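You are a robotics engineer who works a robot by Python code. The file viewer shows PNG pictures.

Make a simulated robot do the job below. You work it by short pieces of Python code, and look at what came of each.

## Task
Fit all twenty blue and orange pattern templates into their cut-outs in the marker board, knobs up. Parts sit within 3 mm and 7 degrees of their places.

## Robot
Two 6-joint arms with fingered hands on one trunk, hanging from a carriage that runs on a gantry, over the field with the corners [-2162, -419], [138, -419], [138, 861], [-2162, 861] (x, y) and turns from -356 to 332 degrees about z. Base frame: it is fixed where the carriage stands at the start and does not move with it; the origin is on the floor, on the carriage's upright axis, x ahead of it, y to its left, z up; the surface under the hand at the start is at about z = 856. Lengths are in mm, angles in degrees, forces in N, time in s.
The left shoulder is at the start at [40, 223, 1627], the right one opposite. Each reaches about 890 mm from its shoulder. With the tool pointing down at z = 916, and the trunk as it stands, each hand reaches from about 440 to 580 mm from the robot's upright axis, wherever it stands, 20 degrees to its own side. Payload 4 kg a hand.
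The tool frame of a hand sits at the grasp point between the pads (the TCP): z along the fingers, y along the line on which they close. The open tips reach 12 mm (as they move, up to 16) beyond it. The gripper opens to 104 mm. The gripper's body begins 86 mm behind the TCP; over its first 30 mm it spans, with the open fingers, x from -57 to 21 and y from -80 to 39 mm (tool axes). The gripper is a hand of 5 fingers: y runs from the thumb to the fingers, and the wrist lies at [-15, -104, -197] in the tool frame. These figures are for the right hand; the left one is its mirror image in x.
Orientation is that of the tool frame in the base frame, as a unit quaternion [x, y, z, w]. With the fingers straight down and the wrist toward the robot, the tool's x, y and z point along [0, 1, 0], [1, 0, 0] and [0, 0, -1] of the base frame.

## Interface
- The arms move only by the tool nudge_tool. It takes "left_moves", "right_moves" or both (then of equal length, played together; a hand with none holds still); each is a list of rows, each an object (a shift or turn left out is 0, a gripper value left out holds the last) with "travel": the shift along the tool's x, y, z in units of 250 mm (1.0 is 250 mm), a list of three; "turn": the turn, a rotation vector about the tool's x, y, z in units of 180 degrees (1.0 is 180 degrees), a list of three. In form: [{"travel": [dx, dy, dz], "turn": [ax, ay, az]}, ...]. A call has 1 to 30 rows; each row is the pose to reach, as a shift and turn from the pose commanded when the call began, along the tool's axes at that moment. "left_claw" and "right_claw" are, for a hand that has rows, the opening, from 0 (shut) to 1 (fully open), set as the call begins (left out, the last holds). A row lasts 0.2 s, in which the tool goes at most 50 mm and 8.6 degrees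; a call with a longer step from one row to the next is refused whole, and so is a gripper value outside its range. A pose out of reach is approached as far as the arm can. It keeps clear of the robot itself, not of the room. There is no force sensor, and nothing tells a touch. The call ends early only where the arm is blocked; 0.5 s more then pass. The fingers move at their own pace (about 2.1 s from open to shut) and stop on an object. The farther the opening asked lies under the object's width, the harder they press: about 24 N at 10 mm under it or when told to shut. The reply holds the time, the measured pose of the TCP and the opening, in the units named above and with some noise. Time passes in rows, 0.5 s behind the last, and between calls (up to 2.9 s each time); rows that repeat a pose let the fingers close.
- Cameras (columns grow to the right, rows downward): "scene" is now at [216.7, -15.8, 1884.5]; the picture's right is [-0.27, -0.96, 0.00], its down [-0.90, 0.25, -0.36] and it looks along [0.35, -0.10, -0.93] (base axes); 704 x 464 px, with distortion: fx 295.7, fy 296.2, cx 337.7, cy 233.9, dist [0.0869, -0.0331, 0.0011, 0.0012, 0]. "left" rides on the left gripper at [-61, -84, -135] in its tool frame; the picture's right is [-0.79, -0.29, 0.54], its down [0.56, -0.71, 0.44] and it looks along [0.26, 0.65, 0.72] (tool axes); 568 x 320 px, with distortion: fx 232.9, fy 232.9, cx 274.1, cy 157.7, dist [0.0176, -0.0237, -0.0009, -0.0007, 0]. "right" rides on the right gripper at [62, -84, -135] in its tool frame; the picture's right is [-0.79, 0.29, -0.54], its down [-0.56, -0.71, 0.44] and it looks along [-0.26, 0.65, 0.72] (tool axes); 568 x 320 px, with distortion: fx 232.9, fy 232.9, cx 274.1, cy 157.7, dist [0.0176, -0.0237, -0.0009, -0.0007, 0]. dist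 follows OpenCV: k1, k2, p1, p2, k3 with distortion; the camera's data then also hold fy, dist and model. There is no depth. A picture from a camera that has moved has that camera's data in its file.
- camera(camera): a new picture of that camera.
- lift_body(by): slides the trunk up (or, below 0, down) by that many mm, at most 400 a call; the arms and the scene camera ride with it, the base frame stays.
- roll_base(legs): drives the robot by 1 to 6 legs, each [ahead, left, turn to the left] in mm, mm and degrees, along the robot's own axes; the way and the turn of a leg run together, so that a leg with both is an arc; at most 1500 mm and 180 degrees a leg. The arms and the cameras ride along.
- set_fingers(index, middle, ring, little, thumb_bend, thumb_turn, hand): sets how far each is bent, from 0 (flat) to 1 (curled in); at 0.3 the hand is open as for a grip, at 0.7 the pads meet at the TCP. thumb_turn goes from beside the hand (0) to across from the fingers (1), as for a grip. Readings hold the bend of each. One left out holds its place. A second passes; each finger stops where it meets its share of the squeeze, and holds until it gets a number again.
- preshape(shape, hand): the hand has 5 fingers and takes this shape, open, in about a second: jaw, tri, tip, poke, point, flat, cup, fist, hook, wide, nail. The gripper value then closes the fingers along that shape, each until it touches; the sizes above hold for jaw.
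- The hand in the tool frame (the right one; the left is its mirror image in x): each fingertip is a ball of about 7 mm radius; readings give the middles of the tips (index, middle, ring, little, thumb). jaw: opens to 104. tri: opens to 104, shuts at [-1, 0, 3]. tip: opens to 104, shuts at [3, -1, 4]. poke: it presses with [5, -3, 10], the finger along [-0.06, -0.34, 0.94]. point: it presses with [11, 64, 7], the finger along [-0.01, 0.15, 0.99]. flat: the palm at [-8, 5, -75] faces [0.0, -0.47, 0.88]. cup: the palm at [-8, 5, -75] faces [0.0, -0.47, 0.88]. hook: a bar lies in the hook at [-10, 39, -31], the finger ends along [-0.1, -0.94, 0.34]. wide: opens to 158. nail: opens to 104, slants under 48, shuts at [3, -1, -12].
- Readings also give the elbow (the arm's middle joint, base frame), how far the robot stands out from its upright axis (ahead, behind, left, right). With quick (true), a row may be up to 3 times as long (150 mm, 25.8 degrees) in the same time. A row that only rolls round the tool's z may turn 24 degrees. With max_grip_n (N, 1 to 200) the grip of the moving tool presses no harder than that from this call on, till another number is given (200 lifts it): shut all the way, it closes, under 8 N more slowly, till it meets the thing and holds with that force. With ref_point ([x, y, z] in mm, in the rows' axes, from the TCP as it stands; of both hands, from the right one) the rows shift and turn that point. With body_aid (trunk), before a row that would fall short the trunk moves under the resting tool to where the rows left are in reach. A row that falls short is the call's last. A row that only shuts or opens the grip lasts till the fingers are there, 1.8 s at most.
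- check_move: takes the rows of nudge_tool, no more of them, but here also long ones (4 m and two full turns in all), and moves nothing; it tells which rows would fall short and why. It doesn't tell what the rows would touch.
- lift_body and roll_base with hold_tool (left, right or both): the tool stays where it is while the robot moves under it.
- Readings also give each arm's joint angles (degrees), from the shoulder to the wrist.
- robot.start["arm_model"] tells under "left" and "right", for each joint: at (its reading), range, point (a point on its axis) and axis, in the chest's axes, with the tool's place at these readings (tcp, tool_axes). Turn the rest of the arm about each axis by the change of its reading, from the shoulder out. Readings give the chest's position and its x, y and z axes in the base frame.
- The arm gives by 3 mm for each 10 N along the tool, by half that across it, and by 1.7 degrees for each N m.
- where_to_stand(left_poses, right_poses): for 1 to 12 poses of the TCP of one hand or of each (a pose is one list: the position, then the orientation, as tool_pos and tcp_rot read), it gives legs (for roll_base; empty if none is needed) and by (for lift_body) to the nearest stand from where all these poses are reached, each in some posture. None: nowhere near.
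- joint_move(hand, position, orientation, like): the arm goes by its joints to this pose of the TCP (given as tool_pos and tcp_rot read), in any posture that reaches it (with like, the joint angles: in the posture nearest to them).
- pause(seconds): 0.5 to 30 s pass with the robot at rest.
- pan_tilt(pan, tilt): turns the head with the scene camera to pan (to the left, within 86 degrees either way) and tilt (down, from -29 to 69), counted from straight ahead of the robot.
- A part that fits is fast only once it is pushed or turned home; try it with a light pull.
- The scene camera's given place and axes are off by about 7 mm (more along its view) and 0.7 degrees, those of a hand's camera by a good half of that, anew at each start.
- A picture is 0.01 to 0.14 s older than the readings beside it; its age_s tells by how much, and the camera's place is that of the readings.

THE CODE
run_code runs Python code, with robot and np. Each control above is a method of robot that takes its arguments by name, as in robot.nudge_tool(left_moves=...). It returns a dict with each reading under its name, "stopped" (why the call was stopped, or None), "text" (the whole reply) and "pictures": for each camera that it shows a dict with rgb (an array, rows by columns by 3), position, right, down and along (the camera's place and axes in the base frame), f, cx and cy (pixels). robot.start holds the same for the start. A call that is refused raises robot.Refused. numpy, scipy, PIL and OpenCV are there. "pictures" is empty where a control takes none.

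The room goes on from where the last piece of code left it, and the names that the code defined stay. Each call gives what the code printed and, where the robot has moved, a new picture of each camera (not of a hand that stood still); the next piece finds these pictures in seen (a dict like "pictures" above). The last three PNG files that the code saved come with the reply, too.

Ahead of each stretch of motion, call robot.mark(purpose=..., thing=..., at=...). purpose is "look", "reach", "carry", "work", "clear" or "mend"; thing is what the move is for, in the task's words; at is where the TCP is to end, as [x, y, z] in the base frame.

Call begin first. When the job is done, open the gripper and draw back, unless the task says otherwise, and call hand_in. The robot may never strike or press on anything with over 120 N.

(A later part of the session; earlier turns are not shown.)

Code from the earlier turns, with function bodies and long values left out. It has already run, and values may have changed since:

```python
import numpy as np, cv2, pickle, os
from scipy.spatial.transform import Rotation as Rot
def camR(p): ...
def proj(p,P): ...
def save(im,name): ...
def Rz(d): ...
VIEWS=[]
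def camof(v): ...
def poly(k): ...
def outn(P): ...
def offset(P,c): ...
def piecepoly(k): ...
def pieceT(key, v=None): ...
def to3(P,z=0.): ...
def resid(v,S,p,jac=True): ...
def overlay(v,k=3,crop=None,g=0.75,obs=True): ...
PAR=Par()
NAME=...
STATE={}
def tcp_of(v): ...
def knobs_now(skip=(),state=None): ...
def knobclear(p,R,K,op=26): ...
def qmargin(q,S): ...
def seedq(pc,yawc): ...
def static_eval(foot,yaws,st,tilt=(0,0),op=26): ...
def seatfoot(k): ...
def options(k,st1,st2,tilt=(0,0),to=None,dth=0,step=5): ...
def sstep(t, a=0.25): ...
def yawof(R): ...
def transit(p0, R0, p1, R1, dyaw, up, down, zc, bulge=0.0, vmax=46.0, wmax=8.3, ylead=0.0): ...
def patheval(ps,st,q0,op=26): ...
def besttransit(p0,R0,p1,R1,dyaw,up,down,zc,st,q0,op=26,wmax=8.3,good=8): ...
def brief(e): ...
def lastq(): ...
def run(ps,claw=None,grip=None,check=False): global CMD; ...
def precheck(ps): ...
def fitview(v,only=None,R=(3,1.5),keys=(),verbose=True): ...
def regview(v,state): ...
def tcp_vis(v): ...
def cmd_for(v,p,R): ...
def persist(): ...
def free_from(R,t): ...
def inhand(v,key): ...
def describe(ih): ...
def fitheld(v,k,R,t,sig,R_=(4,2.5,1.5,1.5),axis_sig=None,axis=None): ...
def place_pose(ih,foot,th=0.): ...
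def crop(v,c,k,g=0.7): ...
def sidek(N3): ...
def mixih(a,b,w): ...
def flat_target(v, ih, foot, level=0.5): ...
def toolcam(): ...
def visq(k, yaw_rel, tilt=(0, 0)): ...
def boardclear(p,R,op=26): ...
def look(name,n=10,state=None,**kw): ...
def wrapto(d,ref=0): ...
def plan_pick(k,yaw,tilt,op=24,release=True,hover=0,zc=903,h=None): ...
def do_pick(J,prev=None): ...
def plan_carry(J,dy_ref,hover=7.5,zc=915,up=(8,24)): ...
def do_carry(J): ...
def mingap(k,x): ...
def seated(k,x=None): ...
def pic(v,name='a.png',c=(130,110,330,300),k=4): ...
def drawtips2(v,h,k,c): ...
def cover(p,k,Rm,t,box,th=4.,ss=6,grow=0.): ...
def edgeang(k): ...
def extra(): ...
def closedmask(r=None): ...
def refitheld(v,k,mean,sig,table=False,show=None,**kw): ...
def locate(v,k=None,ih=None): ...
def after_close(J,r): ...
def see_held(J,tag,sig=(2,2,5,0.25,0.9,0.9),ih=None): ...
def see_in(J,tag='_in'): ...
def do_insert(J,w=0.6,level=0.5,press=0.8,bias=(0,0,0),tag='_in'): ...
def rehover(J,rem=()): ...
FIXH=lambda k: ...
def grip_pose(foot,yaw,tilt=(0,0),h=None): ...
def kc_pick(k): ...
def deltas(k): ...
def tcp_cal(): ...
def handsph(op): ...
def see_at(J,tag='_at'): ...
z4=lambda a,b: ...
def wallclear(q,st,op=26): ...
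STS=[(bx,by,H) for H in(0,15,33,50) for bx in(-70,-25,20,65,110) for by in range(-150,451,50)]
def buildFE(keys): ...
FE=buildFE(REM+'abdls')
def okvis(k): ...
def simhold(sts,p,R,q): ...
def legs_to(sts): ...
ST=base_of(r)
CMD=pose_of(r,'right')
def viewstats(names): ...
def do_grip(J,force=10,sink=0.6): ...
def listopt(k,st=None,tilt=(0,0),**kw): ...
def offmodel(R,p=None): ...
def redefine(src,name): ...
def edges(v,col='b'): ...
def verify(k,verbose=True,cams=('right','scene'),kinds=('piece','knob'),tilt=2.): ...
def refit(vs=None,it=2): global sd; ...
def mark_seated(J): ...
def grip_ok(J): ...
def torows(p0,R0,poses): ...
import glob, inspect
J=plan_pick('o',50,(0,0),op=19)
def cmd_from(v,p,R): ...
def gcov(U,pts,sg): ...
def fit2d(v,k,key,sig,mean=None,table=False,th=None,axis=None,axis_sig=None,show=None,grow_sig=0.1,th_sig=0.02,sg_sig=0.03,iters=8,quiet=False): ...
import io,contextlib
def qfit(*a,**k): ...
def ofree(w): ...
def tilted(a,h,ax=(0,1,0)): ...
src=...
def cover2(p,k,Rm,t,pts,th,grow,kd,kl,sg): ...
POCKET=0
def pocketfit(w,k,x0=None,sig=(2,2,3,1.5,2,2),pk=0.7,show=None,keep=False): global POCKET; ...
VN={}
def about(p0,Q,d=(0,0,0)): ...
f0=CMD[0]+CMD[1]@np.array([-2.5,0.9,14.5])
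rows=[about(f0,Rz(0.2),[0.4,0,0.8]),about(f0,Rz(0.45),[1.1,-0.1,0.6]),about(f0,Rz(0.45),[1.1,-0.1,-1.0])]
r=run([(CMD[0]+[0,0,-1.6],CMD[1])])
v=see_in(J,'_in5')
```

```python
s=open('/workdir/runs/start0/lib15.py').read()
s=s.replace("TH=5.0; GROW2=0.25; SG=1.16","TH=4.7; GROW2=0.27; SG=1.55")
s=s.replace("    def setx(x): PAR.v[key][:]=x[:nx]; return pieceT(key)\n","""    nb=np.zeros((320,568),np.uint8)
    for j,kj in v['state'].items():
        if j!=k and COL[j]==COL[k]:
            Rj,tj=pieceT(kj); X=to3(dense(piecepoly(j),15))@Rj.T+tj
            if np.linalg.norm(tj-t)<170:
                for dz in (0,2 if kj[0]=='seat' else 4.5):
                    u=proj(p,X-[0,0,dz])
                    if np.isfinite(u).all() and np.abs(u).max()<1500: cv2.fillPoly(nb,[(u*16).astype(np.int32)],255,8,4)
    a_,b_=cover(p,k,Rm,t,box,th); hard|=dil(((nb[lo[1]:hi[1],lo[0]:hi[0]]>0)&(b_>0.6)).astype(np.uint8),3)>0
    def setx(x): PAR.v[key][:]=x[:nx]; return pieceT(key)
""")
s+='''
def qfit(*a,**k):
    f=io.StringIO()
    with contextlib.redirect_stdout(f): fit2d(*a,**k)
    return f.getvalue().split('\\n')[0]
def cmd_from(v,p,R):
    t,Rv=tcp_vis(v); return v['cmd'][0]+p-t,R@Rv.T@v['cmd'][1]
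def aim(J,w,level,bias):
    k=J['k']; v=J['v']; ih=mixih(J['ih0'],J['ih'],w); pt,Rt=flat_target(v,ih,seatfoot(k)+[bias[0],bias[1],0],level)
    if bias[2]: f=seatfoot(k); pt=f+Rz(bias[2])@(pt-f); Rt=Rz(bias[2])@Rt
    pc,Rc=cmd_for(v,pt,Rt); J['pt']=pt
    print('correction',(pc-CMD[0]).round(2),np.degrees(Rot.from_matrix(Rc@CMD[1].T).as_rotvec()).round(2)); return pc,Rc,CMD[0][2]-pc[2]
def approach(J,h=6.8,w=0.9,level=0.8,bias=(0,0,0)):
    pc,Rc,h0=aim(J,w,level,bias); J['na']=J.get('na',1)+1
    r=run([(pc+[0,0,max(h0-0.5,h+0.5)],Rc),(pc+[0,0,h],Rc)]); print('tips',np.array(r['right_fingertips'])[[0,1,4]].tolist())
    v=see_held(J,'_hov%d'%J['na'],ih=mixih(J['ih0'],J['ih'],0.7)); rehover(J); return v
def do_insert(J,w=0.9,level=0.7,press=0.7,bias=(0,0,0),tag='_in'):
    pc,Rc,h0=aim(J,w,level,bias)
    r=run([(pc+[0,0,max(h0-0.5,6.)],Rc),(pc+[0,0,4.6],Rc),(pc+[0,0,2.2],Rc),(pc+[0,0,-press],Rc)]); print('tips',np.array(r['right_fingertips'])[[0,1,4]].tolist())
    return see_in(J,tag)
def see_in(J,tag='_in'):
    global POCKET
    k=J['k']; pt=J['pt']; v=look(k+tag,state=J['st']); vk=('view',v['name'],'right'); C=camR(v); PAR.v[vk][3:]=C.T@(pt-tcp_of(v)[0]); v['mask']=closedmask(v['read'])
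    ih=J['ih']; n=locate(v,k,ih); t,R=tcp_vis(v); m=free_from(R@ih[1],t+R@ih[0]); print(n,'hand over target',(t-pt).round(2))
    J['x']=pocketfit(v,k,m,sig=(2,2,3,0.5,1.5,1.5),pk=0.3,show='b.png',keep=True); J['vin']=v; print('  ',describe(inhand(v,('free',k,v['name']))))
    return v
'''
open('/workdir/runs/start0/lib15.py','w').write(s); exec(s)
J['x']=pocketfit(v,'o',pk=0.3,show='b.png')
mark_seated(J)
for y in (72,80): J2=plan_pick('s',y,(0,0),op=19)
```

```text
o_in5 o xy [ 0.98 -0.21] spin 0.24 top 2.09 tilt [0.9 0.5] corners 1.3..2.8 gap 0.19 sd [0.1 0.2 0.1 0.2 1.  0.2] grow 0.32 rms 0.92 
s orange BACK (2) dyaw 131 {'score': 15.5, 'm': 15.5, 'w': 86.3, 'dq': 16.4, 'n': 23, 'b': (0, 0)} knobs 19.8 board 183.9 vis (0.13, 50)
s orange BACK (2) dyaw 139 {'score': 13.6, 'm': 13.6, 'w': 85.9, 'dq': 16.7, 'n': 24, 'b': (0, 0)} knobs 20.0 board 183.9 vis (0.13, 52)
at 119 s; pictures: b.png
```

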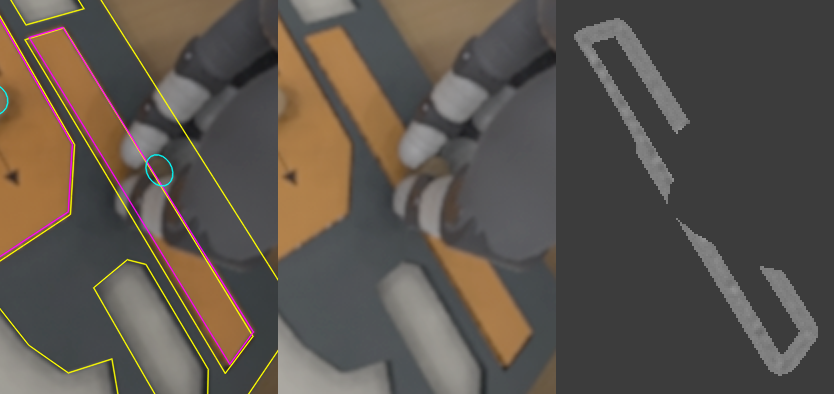

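```python
J=plan_pick('s',76,(0,0),op=19); J['ps'][0]=(CMD[0]+[0,0,1.6],CMD[1])
v=do_pick(J,'o')
save(overlay(v,3,(0,0,400,320)),'a.png')
```

```text
s orange BACK (2) dyaw 135 {'score': 14.5, 'm': 14.5, 'w': 86.1, 'dq': 16.1, 'n': 24, 'b': (0, 0)} knobs 19.9 board 183.8 vis (0.13, 51)
s_at t 124.2 tcp [507.19  43.   867.19] yaw 75.86 err [-1.88  0.79 -0.93] [ 0.01 -0.03 -0.14] read-cam [ 1.2 -1.2 -0.5] open 21.4 cz 1488.1
(342, 0.15) template moved by [ 0.11  0.07 -0.01] hand off by (tool) [ 0.7   0.39 -0.53] vis-cmd [-1.18  2.2  -1.45]
at 124 s; pictures: scene, right, a.png
```

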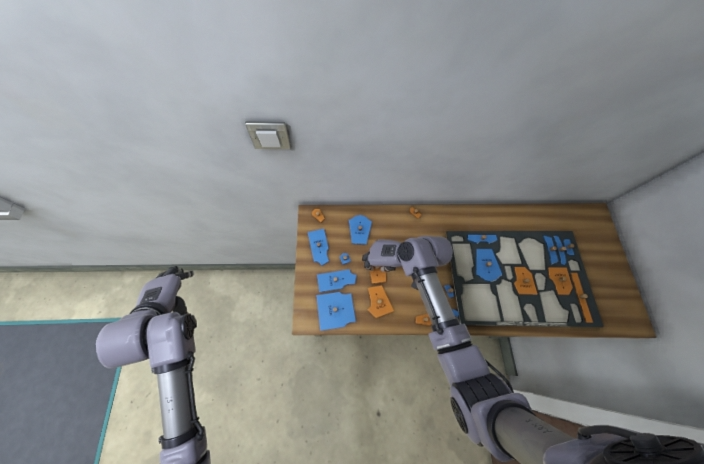

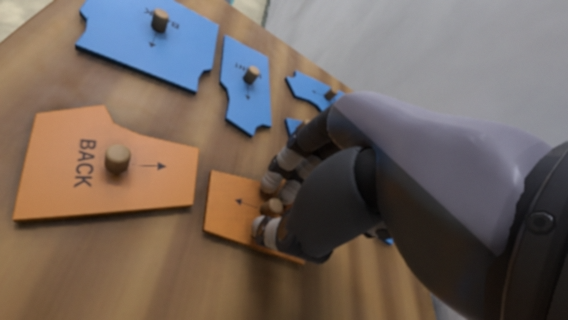

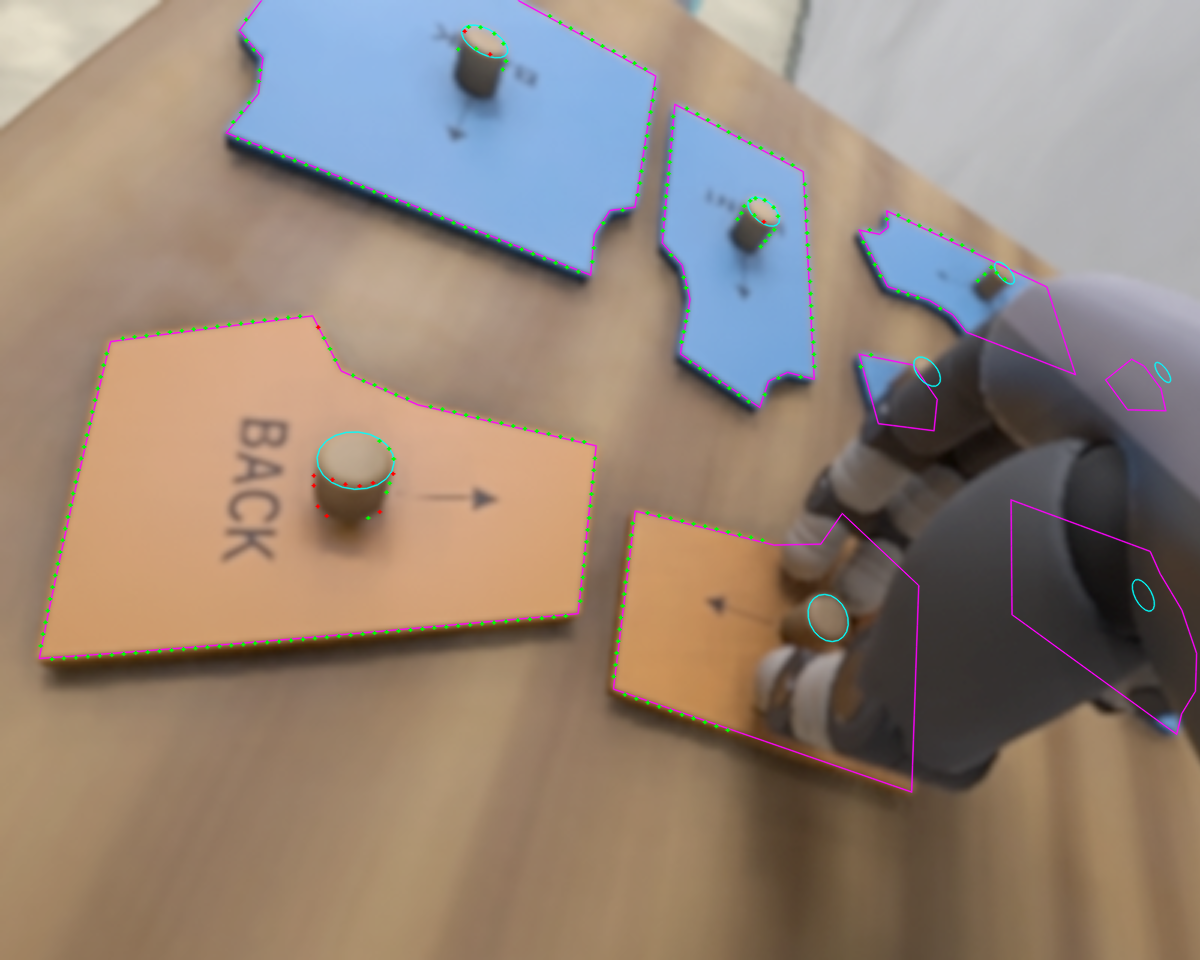

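```python
v=do_grip(J); grip_ok(J); plan_carry(J,-178,hover=8.5)
save(overlay(v,3,(0,0,400,320)),'a.png')
```

```text
tips [[6.0, 10.3, 4.1], [-10.1, 9.4, 3.6], [0.4, -10.9, 2.9]] open 4.6
s_grip t 125.4 tcp [507.93  42.64 867.2 ] yaw 75.89 err [-1.73  0.97  0.2 ] [-0.12 -0.14 -0.11] read-cam [ 1.4 -0.7  4. ] open 4.6 cz 1488.1
located (308, 0.13)
held s [511.09  43.85 178.07 852.08   0.36  -0.07] sd [0.09 0.08 0.1  0.16 0.27 0.3 ] n 51 rms 0.15 | scene n 309 mad 0.13 
   foot [-1.79  0.37 15.19] axis@tips [-1.84  0.27] tilt(x,y) [-0.26 -0.52] spin -12.22
fit2d s [510.95  43.63 178.26 852.04  -0.11   0.61] grow,kd,kl,th,sg [0.51 0.13 0.68 4.7  1.53] sd [0.13 0.1  0.14 0.19 0.4  0.36] px 2067 rms 2.88 
   foot [-1.7   0.13 15.23] axis@tips [-1.86  0.15] tilt(x,y) [-0.81  0.1 ] spin -12.41
   shift on closing [0.43 0.27] spin -0.1 vis-cmd [-0.44  2.31  0.27]
s dyaw -178.3 to yaw -102 {'score': 19.1, 'm': 23.4, 'w': 117.9, 'dq': 12.9, 'n': 28, 'b': (0, 0)} knobs at seat 45.5
at 125 s; pictures: scene, right, b.png, a.png
```

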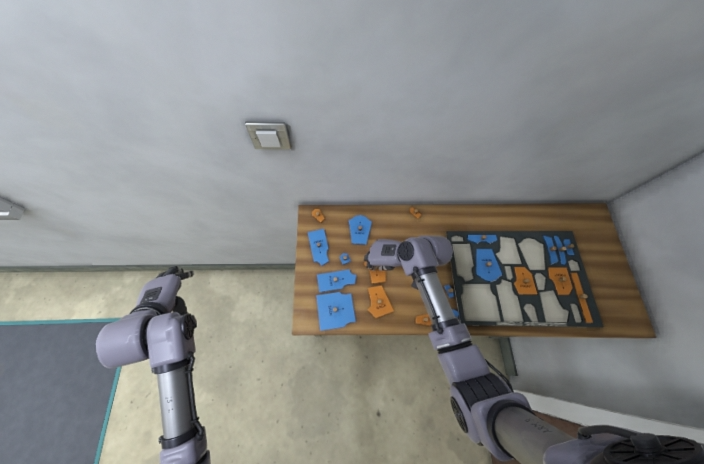

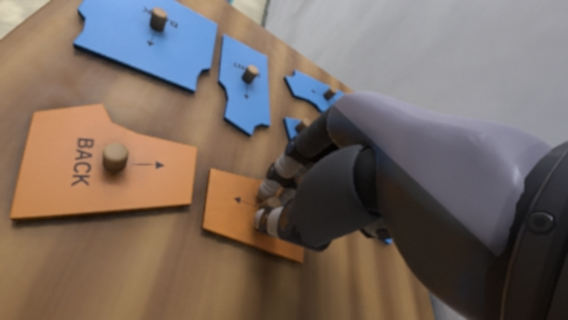

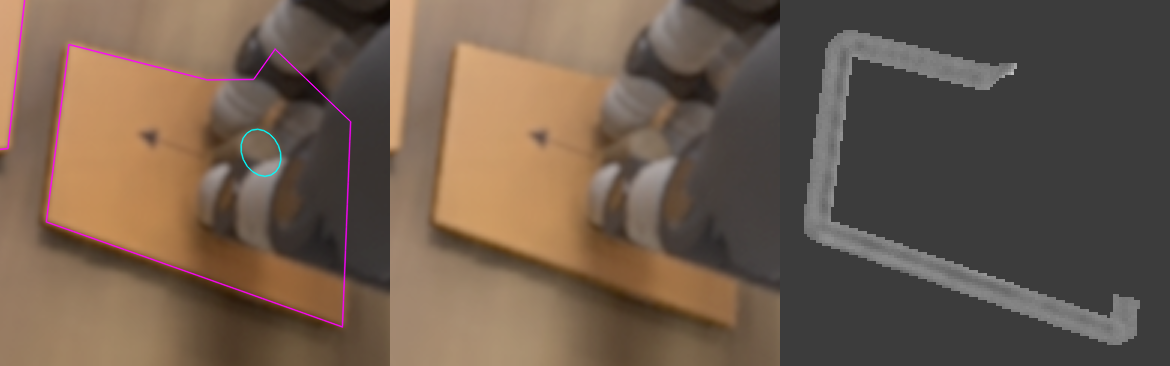

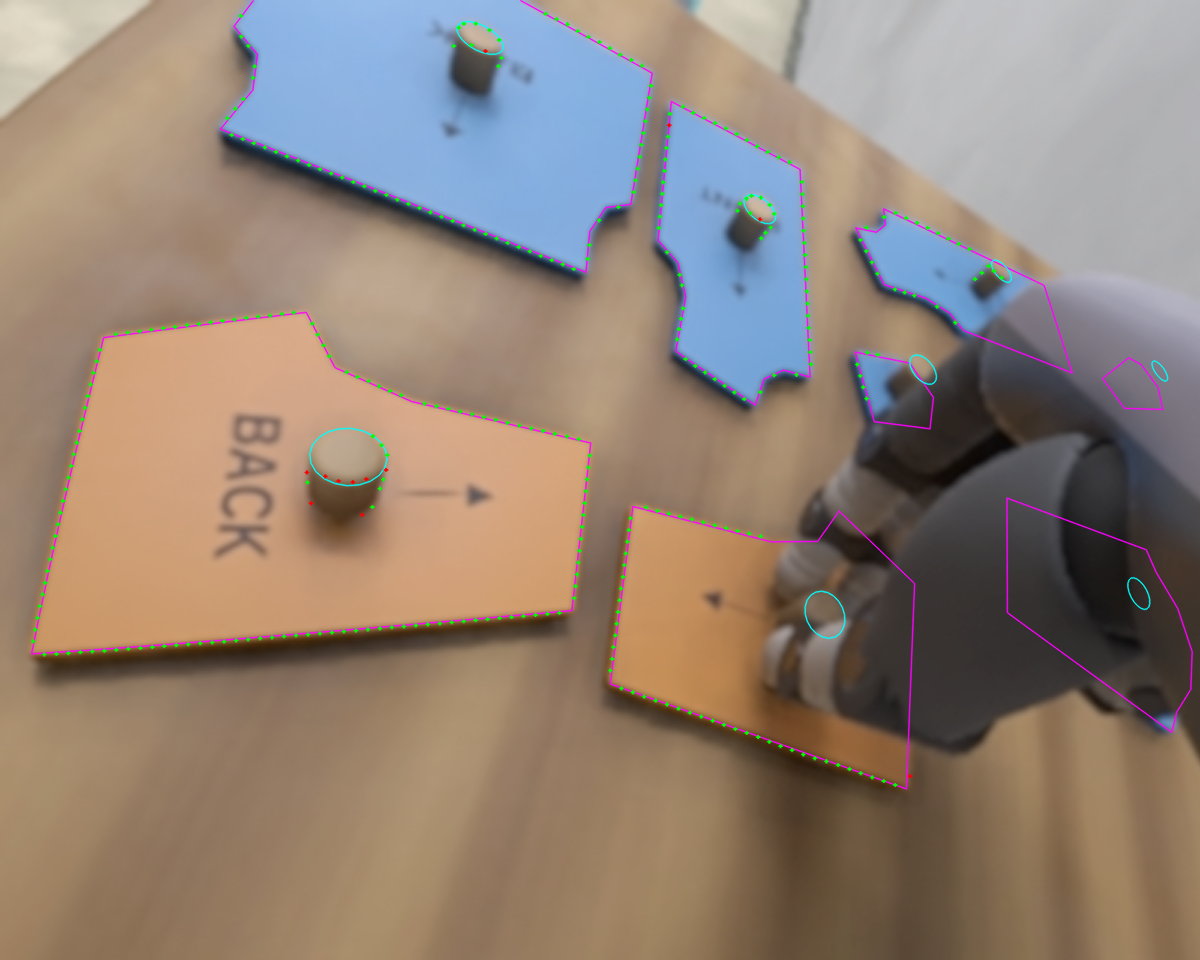

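```python
v=do_carry(J); rehover(J)
save(overlay(v,3,(0,0,400,320)),'a.png')
```

```text
tips [[6.6, 8.4, 3.8], [-10.3, 7.8, 3.3], [-0.2, -10.2, 3.3]]
s_hov t 131.5 tcp [ 394.9  -450.72  881.75] yaw -102.29 err [-2.59 -0.4  -2.15] [-0.21 -0.1  -0.03] read-cam [1.  0.4 1.6] open 5.4 cz 1488.1
located (456, 0.3)
fit2d s [ 392.75 -451.62    0.1   866.23   -0.14   -0.55] grow,kd,kl,th,sg [0.45 0.28 0.91 4.7  1.56] sd [0.16 0.13 0.14 0.23 0.48 0.37] px 1906 rms 1.25 
   foot [-1.8   0.79 14.99] axis@tips [-1.88  0.82] tilt(x,y) [-0.39  0.18] spin -12.35
   was foot [-1.7   0.13 15.23] axis@tips [-1.86  0.15] tilt(x,y) [-0.81  0.1 ] spin -12.41
   off seat: xy [-0.66 -0.31] spin 0.10 height 8.78 tilt [-0.1 -0.5] | vis-cmd [-2.84 -0.84 -2.68]
   off seat: xy [-0.6  -0.26] spin 0.09 height 8.94 tilt [-0.1 -0.5] mad 0.24 zs-zb [1.5]
at 131 s; pictures: scene, right, b.png, a.png
```

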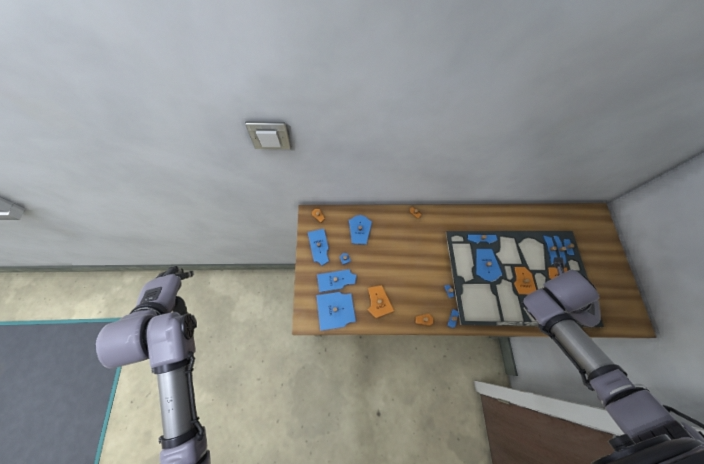

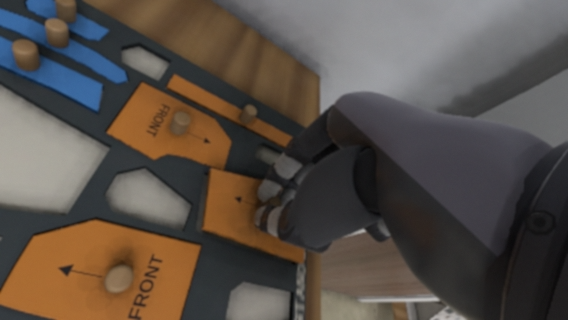

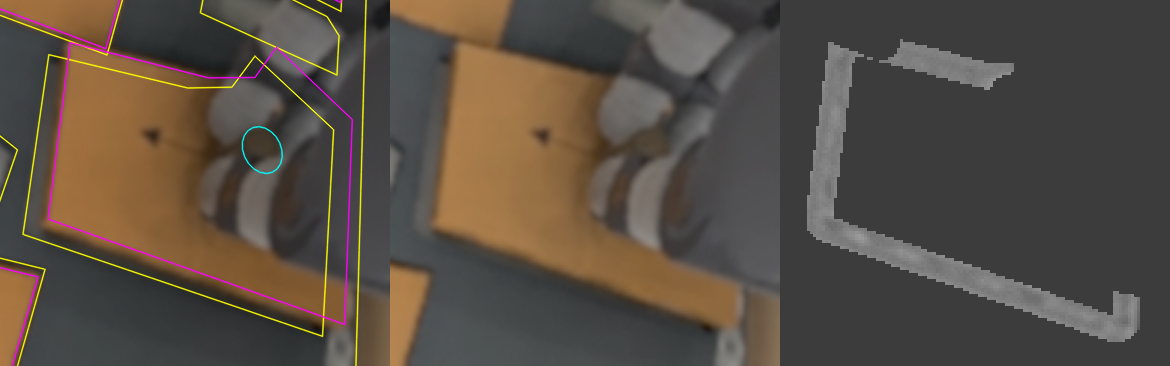

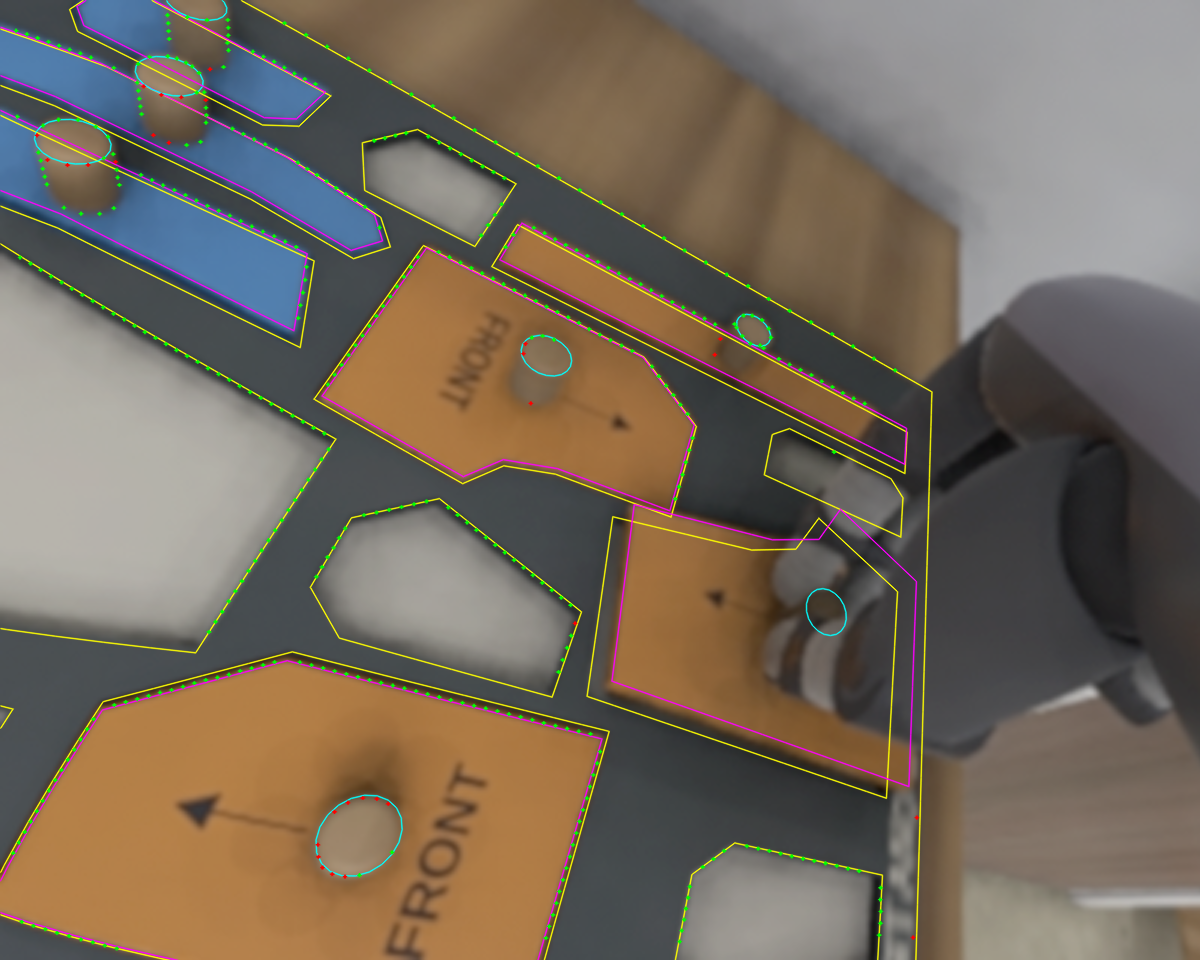

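```python
print(v['obs'][0].keys())
def resrep(v):
    p=camof(v)
    for S in v['obs']:
        r=resid(v,S,p,False); print({k_:S[k_] for k_ in S if isinstance(S[k_],(str,tuple))},len(r),'mean %.2f rms %.2f'%(r.mean(),np.sqrt((r**2).mean())))
resrep(v)
print(PAR['view',v['name'],'right'].round(4))
for k in 'lnghio':
    st=v['state'][k]; pocketfit(v,k,pk=0.3); v['state'][k]=st; print('     state',(PAR[st][:2]-seatfoot(k)[:2]).round(2),PAR[st][2].round(2))
```

```text
dict_keys(['E', 'T', 'uv', 'n', 'w', 'sc', 'N3', 'X', 'co', 'o', 'se', 'kind', 'k', 'u'])
{'kind': 'pocket', 'k': 'f'} 49 mean -0.02 rms 0.15
{'kind': 'pocket', 'k': 'j'} 16 mean -0.04 rms 0.06
{'kind': 'pocket', 'k': 'm'} 31 mean -0.09 rms 0.31
{'kind': 'pocket', 'k': 'r'} 25 mean 0.06 rms 0.16
{'kind': 'pocket', 'k': 't'} 1 mean -0.20 rms 0.20
{'kind': 'pocket', 'k': 'BOARD'} 32 mean 0.02 rms 0.36
{'kind': 'piece', 'k': 'o', 'key': ('seat', 'o', 'end')} 29 mean -0.09 rms 0.13
{'kind': 'piece', 'k': 'n', 'key': ('seat', 'n', 'end')} 45 mean -0.16 rms 0.21
{'kind': 'piece', 'k': 'l', 'key': ('seat', 'l', 'end')} 81 mean -0.19 rms 0.20
{'kind': 'piece', 'k': 'g', 'key': ('seat', 'g', 'end')} 21 mean -0.14 rms 0.18
{'kind': 'piece', 'k': 'h', 'key': ('seat', 'h', 'end')} 23 mean -0.14 rms 0.18
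{'kind': 'piece', 'k': 'i', 'key': ('seat', 'i', 'end')} 7 mean -0.18 rms 0.22
{'kind': 'knob', 'k': 'o', 'key': ('seat', 'o', 'end')} 13 mean -0.23 rms 0.37
{'kind': 'knob', 'k': 'n', 'key': ('seat', 'n', 'end')} 6 mean 0.45 rms 0.62
{'kind': 'knob', 'k': 'l', 'key': ('seat', 'l', 'end')} 12 mean 0.68 rms 0.73
{'kind': 'knob', 'k': 'g', 'key': ('seat', 'g', 'end')} 24 mean -0.14 rms 0.43
{'kind': 'knob', 'k': 'h', 'key': ('seat', 'h', 'end')} 23 mean -0.15 rms 0.38
{'kind': 'knob', 'k': 'i', 'key': ('seat', 'i', 'end')} 15 mean -0.01 rms 0.30
[ 0.0008  0.     -0.0001 -0.0905  0.0967  0.7379]
s_hov l xy [0.4 0.9] spin -0.12 top 2.41 tilt [0.  0.3] corners 2.2..2.6 gap 0.24 sd [0.1 0.  0.1 0.3 0.4 0.4] grow 0.25 rms 1.50 
     state [0.3  0.92] -0.13
s_hov n xy [0.05 0.12] spin -0.12 top 1.58 tilt [0. 0.] corners 1.6..1.6 gap 1.00 sd [0.1 0.2 0.1 0.3 0.4 0.2] grow 0.39 rms 0.96 
     state [-0.04  0.4 ] -0.02
<string>:5: RuntimeWarning: invalid value encountered in cast
Traceback (most recent call last):
  File "code109", line 9, in <module>
    st=v['state'][k]; pocketfit(v,k,pk=0.3); v['state'][k]=st; print('     state',(PAR[st][:2]-seatfoot(k)[:2]).round(2),PAR[st][2].round(2))
                      ~~~~~~~~~^^^^^^^^^^^^
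ValueError: cannot convert float NaN to integer
at 131 s; pictures: none, as the robot has not moved
```

```python
v=do_insert(J,w=0.95,level=0.7,press=0.5)
save(overlay(v,3,(0,0,400,320)),'a.png')
```

```text
correction [ 0.69  0.19 -8.94] [ 0.11  0.38 -0.1 ]
tips [[6.6, 8.4, 3.8], [-10.3, 7.8, 3.3], [-0.2, -10.2, 3.3]]
s_in t 132.6 tcp [ 397.08 -450.48  874.69] yaw -102.29 err [-1.09 -0.35  0.23] [-0.21  0.08  0.06] read-cam [ 0.5  1.2 -0.7] open 5.4 cz 1488.1
(452, 0.25) hand over target [ 0.62  0.18 -0.4 ]
s_in s xy [ 0.7  -0.12] spin -0.18 top 1.59 tilt [0.5 0.2] corners 1.2..2.0 gap 0.48 sd [0.2 0.1 0.1 0.3 0.7 0.3] grow 0.32 rms 0.90 
   foot [-1.62  1.   14.52] axis@tips [-1.63  1.15] tilt(x,y) [-0.03  0.77] spin -12.08
at 133 s; pictures: scene, right, b.png, a.png
```

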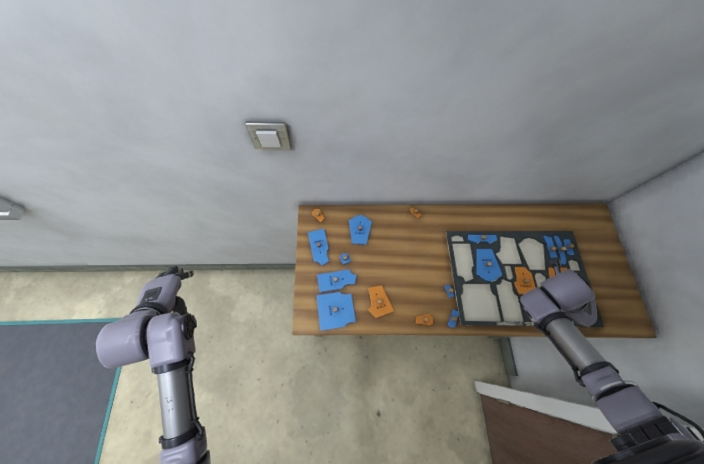

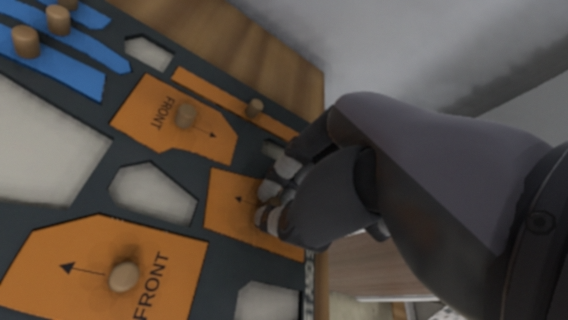

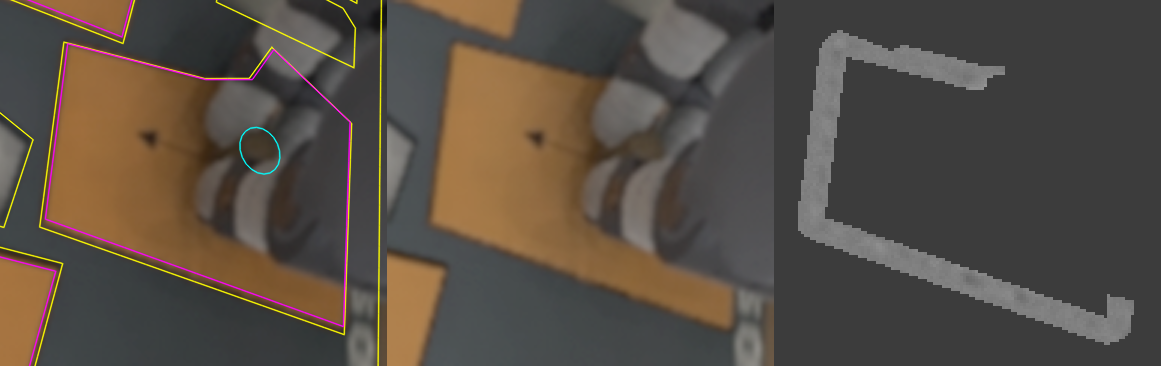

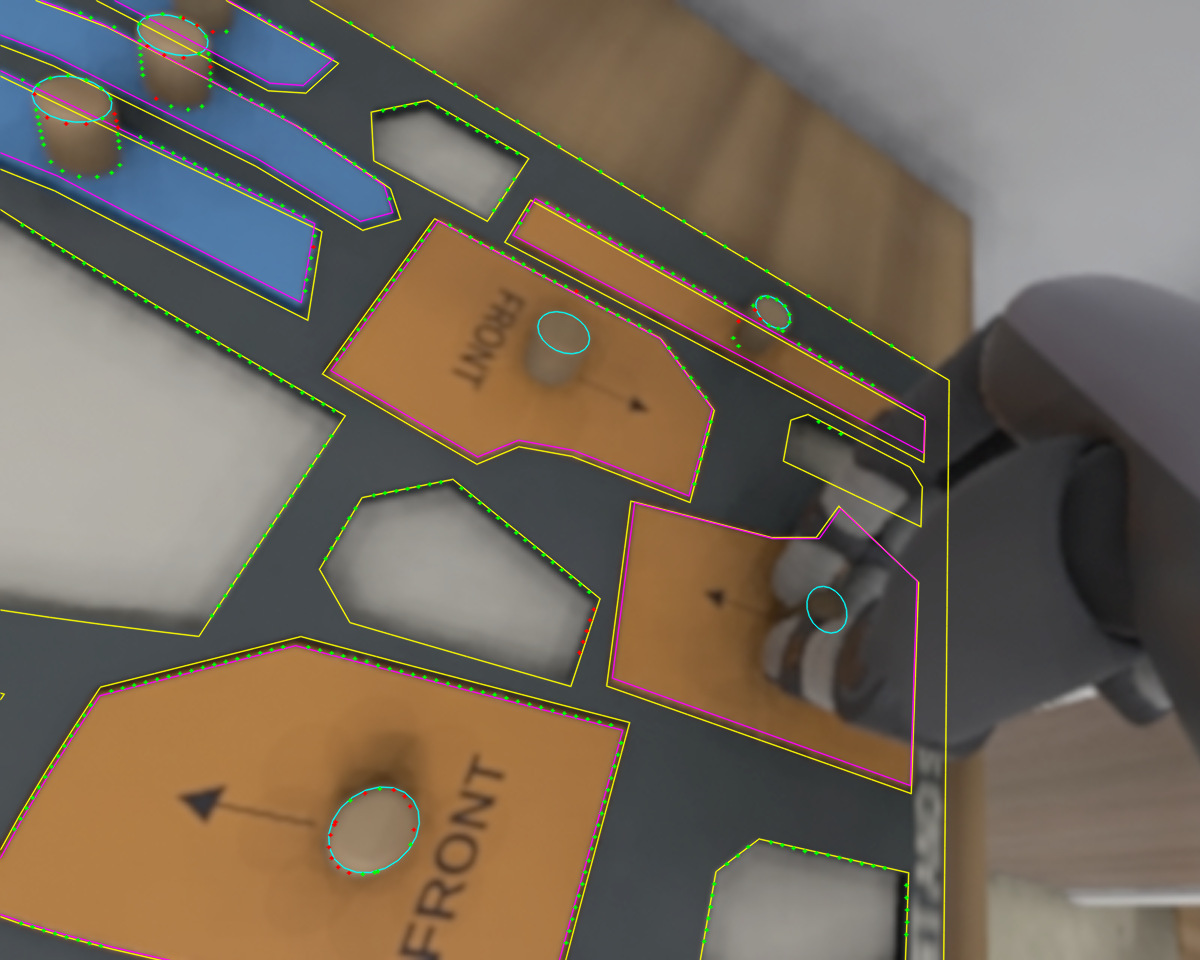

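```python
mark_seated(J)
import re
allsrc={n:open('/workdir/runs/start0/%s.py'%n).read() for n in ['lib']+['lib%d'%i for i in range(2,16)]}
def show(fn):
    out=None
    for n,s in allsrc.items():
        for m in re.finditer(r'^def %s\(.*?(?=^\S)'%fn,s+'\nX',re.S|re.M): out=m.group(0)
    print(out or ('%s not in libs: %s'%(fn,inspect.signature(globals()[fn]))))
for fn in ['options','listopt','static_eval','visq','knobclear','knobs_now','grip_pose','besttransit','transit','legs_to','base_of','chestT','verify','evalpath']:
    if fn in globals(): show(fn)
print(type(FE),len(STS),STS[:3])
```

```text
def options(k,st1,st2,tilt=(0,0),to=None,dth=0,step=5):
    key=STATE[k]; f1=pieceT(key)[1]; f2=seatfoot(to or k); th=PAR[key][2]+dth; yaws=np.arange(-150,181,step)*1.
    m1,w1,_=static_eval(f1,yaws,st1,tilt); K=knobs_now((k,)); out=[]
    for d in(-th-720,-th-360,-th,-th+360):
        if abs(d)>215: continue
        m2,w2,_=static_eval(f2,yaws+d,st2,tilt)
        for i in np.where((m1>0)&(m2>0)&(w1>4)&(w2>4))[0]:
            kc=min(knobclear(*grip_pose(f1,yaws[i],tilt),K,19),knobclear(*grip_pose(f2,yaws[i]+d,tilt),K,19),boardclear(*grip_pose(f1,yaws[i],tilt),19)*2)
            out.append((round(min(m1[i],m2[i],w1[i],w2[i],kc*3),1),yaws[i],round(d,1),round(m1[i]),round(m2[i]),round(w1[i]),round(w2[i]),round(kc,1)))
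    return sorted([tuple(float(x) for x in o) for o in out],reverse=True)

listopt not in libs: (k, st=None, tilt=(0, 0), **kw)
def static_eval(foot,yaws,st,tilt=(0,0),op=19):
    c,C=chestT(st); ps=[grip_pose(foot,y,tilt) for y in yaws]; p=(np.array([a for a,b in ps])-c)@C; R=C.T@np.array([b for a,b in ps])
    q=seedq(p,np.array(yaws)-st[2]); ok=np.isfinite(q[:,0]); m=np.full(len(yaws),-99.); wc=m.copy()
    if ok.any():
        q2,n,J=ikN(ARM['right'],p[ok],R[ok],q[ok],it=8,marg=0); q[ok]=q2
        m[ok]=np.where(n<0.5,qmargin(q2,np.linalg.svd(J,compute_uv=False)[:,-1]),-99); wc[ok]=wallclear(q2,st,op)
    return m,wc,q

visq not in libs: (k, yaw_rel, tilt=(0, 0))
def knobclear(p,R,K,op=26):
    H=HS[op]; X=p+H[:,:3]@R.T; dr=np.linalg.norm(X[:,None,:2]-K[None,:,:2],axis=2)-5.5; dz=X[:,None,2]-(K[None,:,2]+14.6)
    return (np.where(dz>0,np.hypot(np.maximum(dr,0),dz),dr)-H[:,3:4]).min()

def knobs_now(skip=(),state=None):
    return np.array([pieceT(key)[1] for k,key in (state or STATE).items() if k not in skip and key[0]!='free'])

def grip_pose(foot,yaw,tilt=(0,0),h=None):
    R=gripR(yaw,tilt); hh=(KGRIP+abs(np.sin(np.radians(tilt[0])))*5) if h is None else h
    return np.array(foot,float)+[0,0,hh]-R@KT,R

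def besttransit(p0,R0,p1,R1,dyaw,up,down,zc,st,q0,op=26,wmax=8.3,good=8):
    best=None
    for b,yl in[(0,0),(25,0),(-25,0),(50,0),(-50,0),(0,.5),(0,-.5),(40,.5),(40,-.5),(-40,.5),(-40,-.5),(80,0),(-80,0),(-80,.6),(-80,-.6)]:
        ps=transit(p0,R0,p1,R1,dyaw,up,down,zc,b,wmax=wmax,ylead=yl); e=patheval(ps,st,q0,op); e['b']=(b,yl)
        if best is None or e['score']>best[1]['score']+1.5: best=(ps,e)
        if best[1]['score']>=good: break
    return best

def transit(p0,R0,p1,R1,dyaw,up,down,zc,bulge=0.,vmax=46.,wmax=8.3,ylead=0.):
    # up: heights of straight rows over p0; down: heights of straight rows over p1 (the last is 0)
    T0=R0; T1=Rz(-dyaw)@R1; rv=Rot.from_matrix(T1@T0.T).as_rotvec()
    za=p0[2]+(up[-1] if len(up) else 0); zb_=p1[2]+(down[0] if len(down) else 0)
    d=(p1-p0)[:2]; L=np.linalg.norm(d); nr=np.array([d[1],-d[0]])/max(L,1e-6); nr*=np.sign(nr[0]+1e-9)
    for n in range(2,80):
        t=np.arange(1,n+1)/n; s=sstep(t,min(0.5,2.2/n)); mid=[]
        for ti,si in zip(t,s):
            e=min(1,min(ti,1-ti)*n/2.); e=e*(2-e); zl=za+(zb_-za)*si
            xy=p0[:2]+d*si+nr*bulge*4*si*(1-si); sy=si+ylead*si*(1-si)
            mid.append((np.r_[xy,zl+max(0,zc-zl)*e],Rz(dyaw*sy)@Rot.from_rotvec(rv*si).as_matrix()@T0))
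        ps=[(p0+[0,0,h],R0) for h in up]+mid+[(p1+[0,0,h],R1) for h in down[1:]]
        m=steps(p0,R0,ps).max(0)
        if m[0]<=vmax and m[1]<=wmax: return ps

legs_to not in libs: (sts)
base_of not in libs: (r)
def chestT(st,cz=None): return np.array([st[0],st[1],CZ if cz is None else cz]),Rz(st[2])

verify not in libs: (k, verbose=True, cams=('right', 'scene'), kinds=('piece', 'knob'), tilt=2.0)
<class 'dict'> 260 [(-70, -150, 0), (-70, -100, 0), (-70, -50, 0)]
at 133 s; pictures: none, as the robot has not moved
```

```python
import time
REM='eafcjtrqpmk'
YAWS=np.arange(-150,151,10)*1.
def pieceinfo(k,tilt):
    key=STATE[k]; f1=pieceT(key)[1]; f2=seatfoot(k); th=PAR[key][2]; Know=knobs_now((k,)); Kall=np.array([seatfoot(j) for j in STATE if j!=k]); out=[]
    for y in YAWS:
        ve,vn=visq(k,y-th,tilt); kc1=min(knobclear(*grip_pose(f1,y,tilt),Know,19),boardclear(*grip_pose(f1,y,tilt),19)*2)
        out.append((ve,vn,kc1,knobclear(*grip_pose(f2,y-th,tilt),Know,19),knobclear(*grip_pose(f2,y-th,tilt),Kall,19)))
    return np.array(out)
t0=time.time(); PI={}
for k in REM:
    PI[k,(0,0)]=a=pieceinfo(k,(0,0)); print(k,NAME[k],pieceT(STATE[k])[1][:2].round(),'th',round(PAR[STATE[k]][2]),seatfoot(k)[:2].round())
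    print('   ',' '.join('%d:%.2f/%d,%d,%d'%(y,r_[0],min(r_[2],99),min(99,r_[3]),min(99,r_[4])) for y,r_ in zip(YAWS[::2],a[::2])))
print(time.time()-t0)
t0=time.time(); static_eval(seatfoot('e'),YAWS,ST); print(time.time()-t0)
```

```text
e orange BACK (1) [408.  43.] th 20 [ 563. -366.]
    -150:0.15/89,43,23 -130:0.19/85,45,29 -110:0.18/84,47,29 -90:0.15/84,45,27 -70:0.15/90,48,26 -50:0.14/85,49,27 -30:0.14/85,47,35 -10:0.13/92,49,35 10:0.13/99,54,31 30:0.17/95,45,31 50:0.20/90,38,36 70:0.21/82,37,37 90:0.18/81,36,36 110:0.13/79,39,34 130:0.13/82,38,35 150:0.13/85,37,27
a blue placket [ 440. -169.] th -75 [ 605. -217.]
    -150:1.99/-1,30,29 -130:0.72/-1,34,34 -110:0.80/-1,39,38 -90:0.76/-1,37,37 -70:0.79/-1,42,33 -50:0.81/-1,51,33 -30:0.84/-1,52,37 -10:1.99/3,45,44 10:1.99/13,40,39 30:0.82/6,39,38 50:0.76/-4,42,39 70:0.77/-4,48,31 90:0.79/-4,56,26 110:0.87/-4,54,27 130:0.96/-4,46,25 150:0.96/-2,37,30
f blue SLEEVE (2) [641.  92.] th -4 [ 556. -438.]
    -150:0.27/64,28,27 -130:0.27/62,20,19 -110:0.21/67,15,14 -90:0.13/79,16,15 -70:0.13/84,14,13 -50:0.13/76,16,15 -30:0.13/72,24,23 -10:0.14/72,27,27 10:0.15/76,33,33 30:0.15/83,40,35 50:0.16/91,35,28 70:0.14/87,27,25 90:0.13/77,21,20 110:0.12/67,19,18 130:0.14/61,22,21 150:0.16/61,28,27
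c blue FRONT (1) [584. 225.] th 13 [ 535. -225.]
    -150:0.20/47,36,33 -130:0.21/44,29,29 -110:0.23/43,25,26 -90:0.15/45,26,26 -70:0.11/52,24,25 -50:0.10/47,30,31 -30:0.11/49,33,34 -10:0.12/57,34,27 10:0.13/56,40,27 30:0.13/58,51,25 50:0.19/56,43,28 70:0.20/53,36,34 90:0.11/56,32,33 110:0.11/61,32,33 130:0.11/69,36,37 150:0.12/72,43,44
j blue pocket [541. 142.] th 21 [ 518. -546.]
    -150:0.80/37,20,21 -130:0.80/36,18,18 -110:0.89/40,19,18 -90:1.00/50,23,23 -70:0.90/51,30,30 -50:0.89/43,30,30 -30:0.96/38,22,23 -10:0.97/37,16,17 10:0.46/40,16,15 30:0.57/46,13,13 50:0.67/44,14,14 70:0.74/43,13,12 90:0.43/45,18,18 110:0.52/36,25,25 130:0.68/30,24,24 150:0.70/31,25,25
t blue cuff (2) [ 361. -168.] th -27 [ 379. -511.]
    -150:0.70/-1,28,28 -130:0.74/-1,24,24 -110:0.76/-1,19,18 -90:0.75/-1,12,12 -70:0.26/-1,12,11 -50:0.41/-1,11,11 -30:0.74/0,12,11 -10:0.72/5,19,18 10:0.58/16,21,22 30:0.68/10,18,18 50:0.78/-1,19,19 70:0.77/-4,18,18 90:0.87/-4,23,23 110:0.57/-4,19,18 130:0.49/-4,16,15 150:0.77/1,18,17
r orange pocket (2) [357. -85.] th -98 [ 379. -388.]
    -150:0.88/50,22,22 -130:0.41/41,29,29 -110:0.30/36,32,31 -90:0.35/37,34,27 -70:0.41/35,41,21 -50:0.52/40,45,19 -30:0.59/42,37,18 -10:0.65/41,31,19 10:0.67/46,28,26 30:0.60/57,29,29 50:0.32/56,35,33 70:0.35/49,42,40 90:0.66/45,46,42 110:0.74/44,39,34 130:0.84/48,31,28 150:0.80/55,24,24
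q blue FRONT (2) [473. 173.] th -81 [ 408. -333.]
    -150:0.11/42,36,27 -130:0.11/47,36,30 -110:0.13/44,35,33 -90:0.13/45,39,39 -70:0.15/36,43,41 -50:0.20/30,40,33 -30:0.22/31,45,27 -10:0.20/28,55,25 10:0.14/33,58,27 30:0.11/37,50,32 50:0.10/36,45,40 70:0.11/40,44,42 90:0.12/50,47,35 110:0.13/51,54,26 130:0.18/43,61,20 150:0.20/38,59,19
p blue BACK [385. 174.] th -82 [ 405. -249.]
    -150:0.11/52,56,37 -130:0.11/58,55,43 -110:0.10/65,58,43 -90:0.10/66,59,42 -70:0.11/58,51,48 -50:0.11/49,44,60 -30:0.12/42,42,57 -10:0.11/40,41,50 10:0.10/39,42,46 30:0.10/42,47,46 50:0.10/47,46,51 70:0.11/44,49,58 90:0.11/47,54,66 110:0.11/57,51,59 130:0.11/64,55,51 150:0.10/56,52,42
m orange pocket (1) [692. 229.] th 48 [ 470. -437.]
    -150:0.61/58,23,22 -130:0.74/64,28,28 -110:0.81/59,30,31 -90:0.83/61,23,23 -70:0.93/70,17,17 -50:0.93/83,13,13 -30:1.07/76,11,10 -10:0.28/70,13,12 10:0.24/68,19,18 30:0.29/70,26,25 50:0.38/76,28,27 70:0.47/84,21,20 90:0.54/87,13,12 110:0.65/79,8,7 130:0.67/68,8,7 150:0.64/60,7,6
k orange fly [700. -95.] th 225 [ 496. -353.]
    -150:0.81/99,32,26 -130:0.81/99,25,23 -110:0.79/99,18,19 -90:0.71/99,12,13 -70:0.81/99,10,11 -50:0.83/99,13,14 -30:0.84/99,19,20 -10:0.92/99,26,27 10:1.17/99,25,26 30:1.69/99,18,19 50:0.84/99,11,12 70:0.78/99,6,7 90:0.72/99,8,8 110:0.74/99,6,6 130:0.77/99,8,9 150:0.81/99,15,16
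2.5844852924346924
0.020980358123779297
at 133 s; pictures: none, as the robot has not moved
```

```python
GR=[(bx,by,H) for H in (0,15,30,45,60) for bx in (-100,-55,-10,35,80,125) for by in range(-100,451,50)]
def scan(k,st,tilt=(0,0),st2=None,yaws=YAWS):
    key=STATE[k]; f1=pieceT(key)[1]; f2=seatfoot(k); th=PAR[key][2]; m1,w1,_=static_eval(f1,yaws,st,tilt); best=np.full(len(yaws),-99.); turn=np.zeros(len(yaws))
    s1=np.minimum(m1,np.minimum(w1-4,30)*1.5)
    if (s1>0).any():
        for d in (-th-360,-th,-th+360):
            if abs(d)>228: continue
            m2,w2,_=static_eval(f2,yaws+d,st2 or st,tilt); s=np.minimum(s1,np.minimum(m2,np.minimum(w2-25,60)*0.5)); turn[s>best]=d; best=np.maximum(best,s)
    return best,turn
t0=time.time(); TAB={}
for k in 'eafcjtrqp':
    for st in GR: TAB[k,st]=scan(k,st)[0]
print(time.time()-t0)
for k in 'eafcjtrqp':
    A=np.array([TAB[k,st] for st in GR]); print(k,' '.join('%d:%d'%(y,A[:,i].max()) for i,y in enumerate(YAWS) if A[:,i].max()>3))
```

```text
67.62275338172913
e -120:5 -110:7 -100:11 -90:12 -80:16 -70:18 -60:22 -50:25 -40:24 -30:21 -20:19 -10:19 0:17 10:11 20:8 30:9 40:8 50:16 60:13 70:10 80:8 90:10 100:6 110:7 120:6
a -150:19 -140:23 -130:26 -120:26 -110:26 -100:25 -90:25 -80:25 -70:25 -60:24 -50:25 -40:22 -30:21 -20:20 -10:20 0:20 10:22 20:14 30:6
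f -80:23 -70:21 -60:20 -50:20 -40:18 -30:10 -20:7 -10:6 0:4 10:3 40:4 50:4
c -130:9 -120:10 -110:16 -100:19 -90:21 -80:24 -70:29 -60:30 -50:30 -40:27 -30:27 -20:25 -10:19 0:19 10:17 20:17 30:14 40:11 50:13 60:15 70:12 80:14 90:16 100:17 110:18 120:18 130:16
j -90:12 -80:15 -70:11 -60:13 -50:13 -40:15 -30:10 -20:6
t -150:3 -140:11 -130:15 -120:21 -110:24 -100:23 -90:23 -80:18 -70:14 -60:14 -50:10 -40:9 -30:10 -20:12 -10:6 0:6 10:5 20:3 50:6 70:3 80:4 90:13
r -150:11 -140:13 -130:12 -120:12 -110:8 -100:7 -90:8 -80:6 -70:6 -60:3 10:6 20:11 30:11 40:13 50:7
q -140:6 -130:10 -120:8 -110:3
p -150:5 -140:10 -130:9 -120:8 -110:6 -100:8 -90:6 -80:4
at 133 s; pictures: none, as the robot has not moved
```

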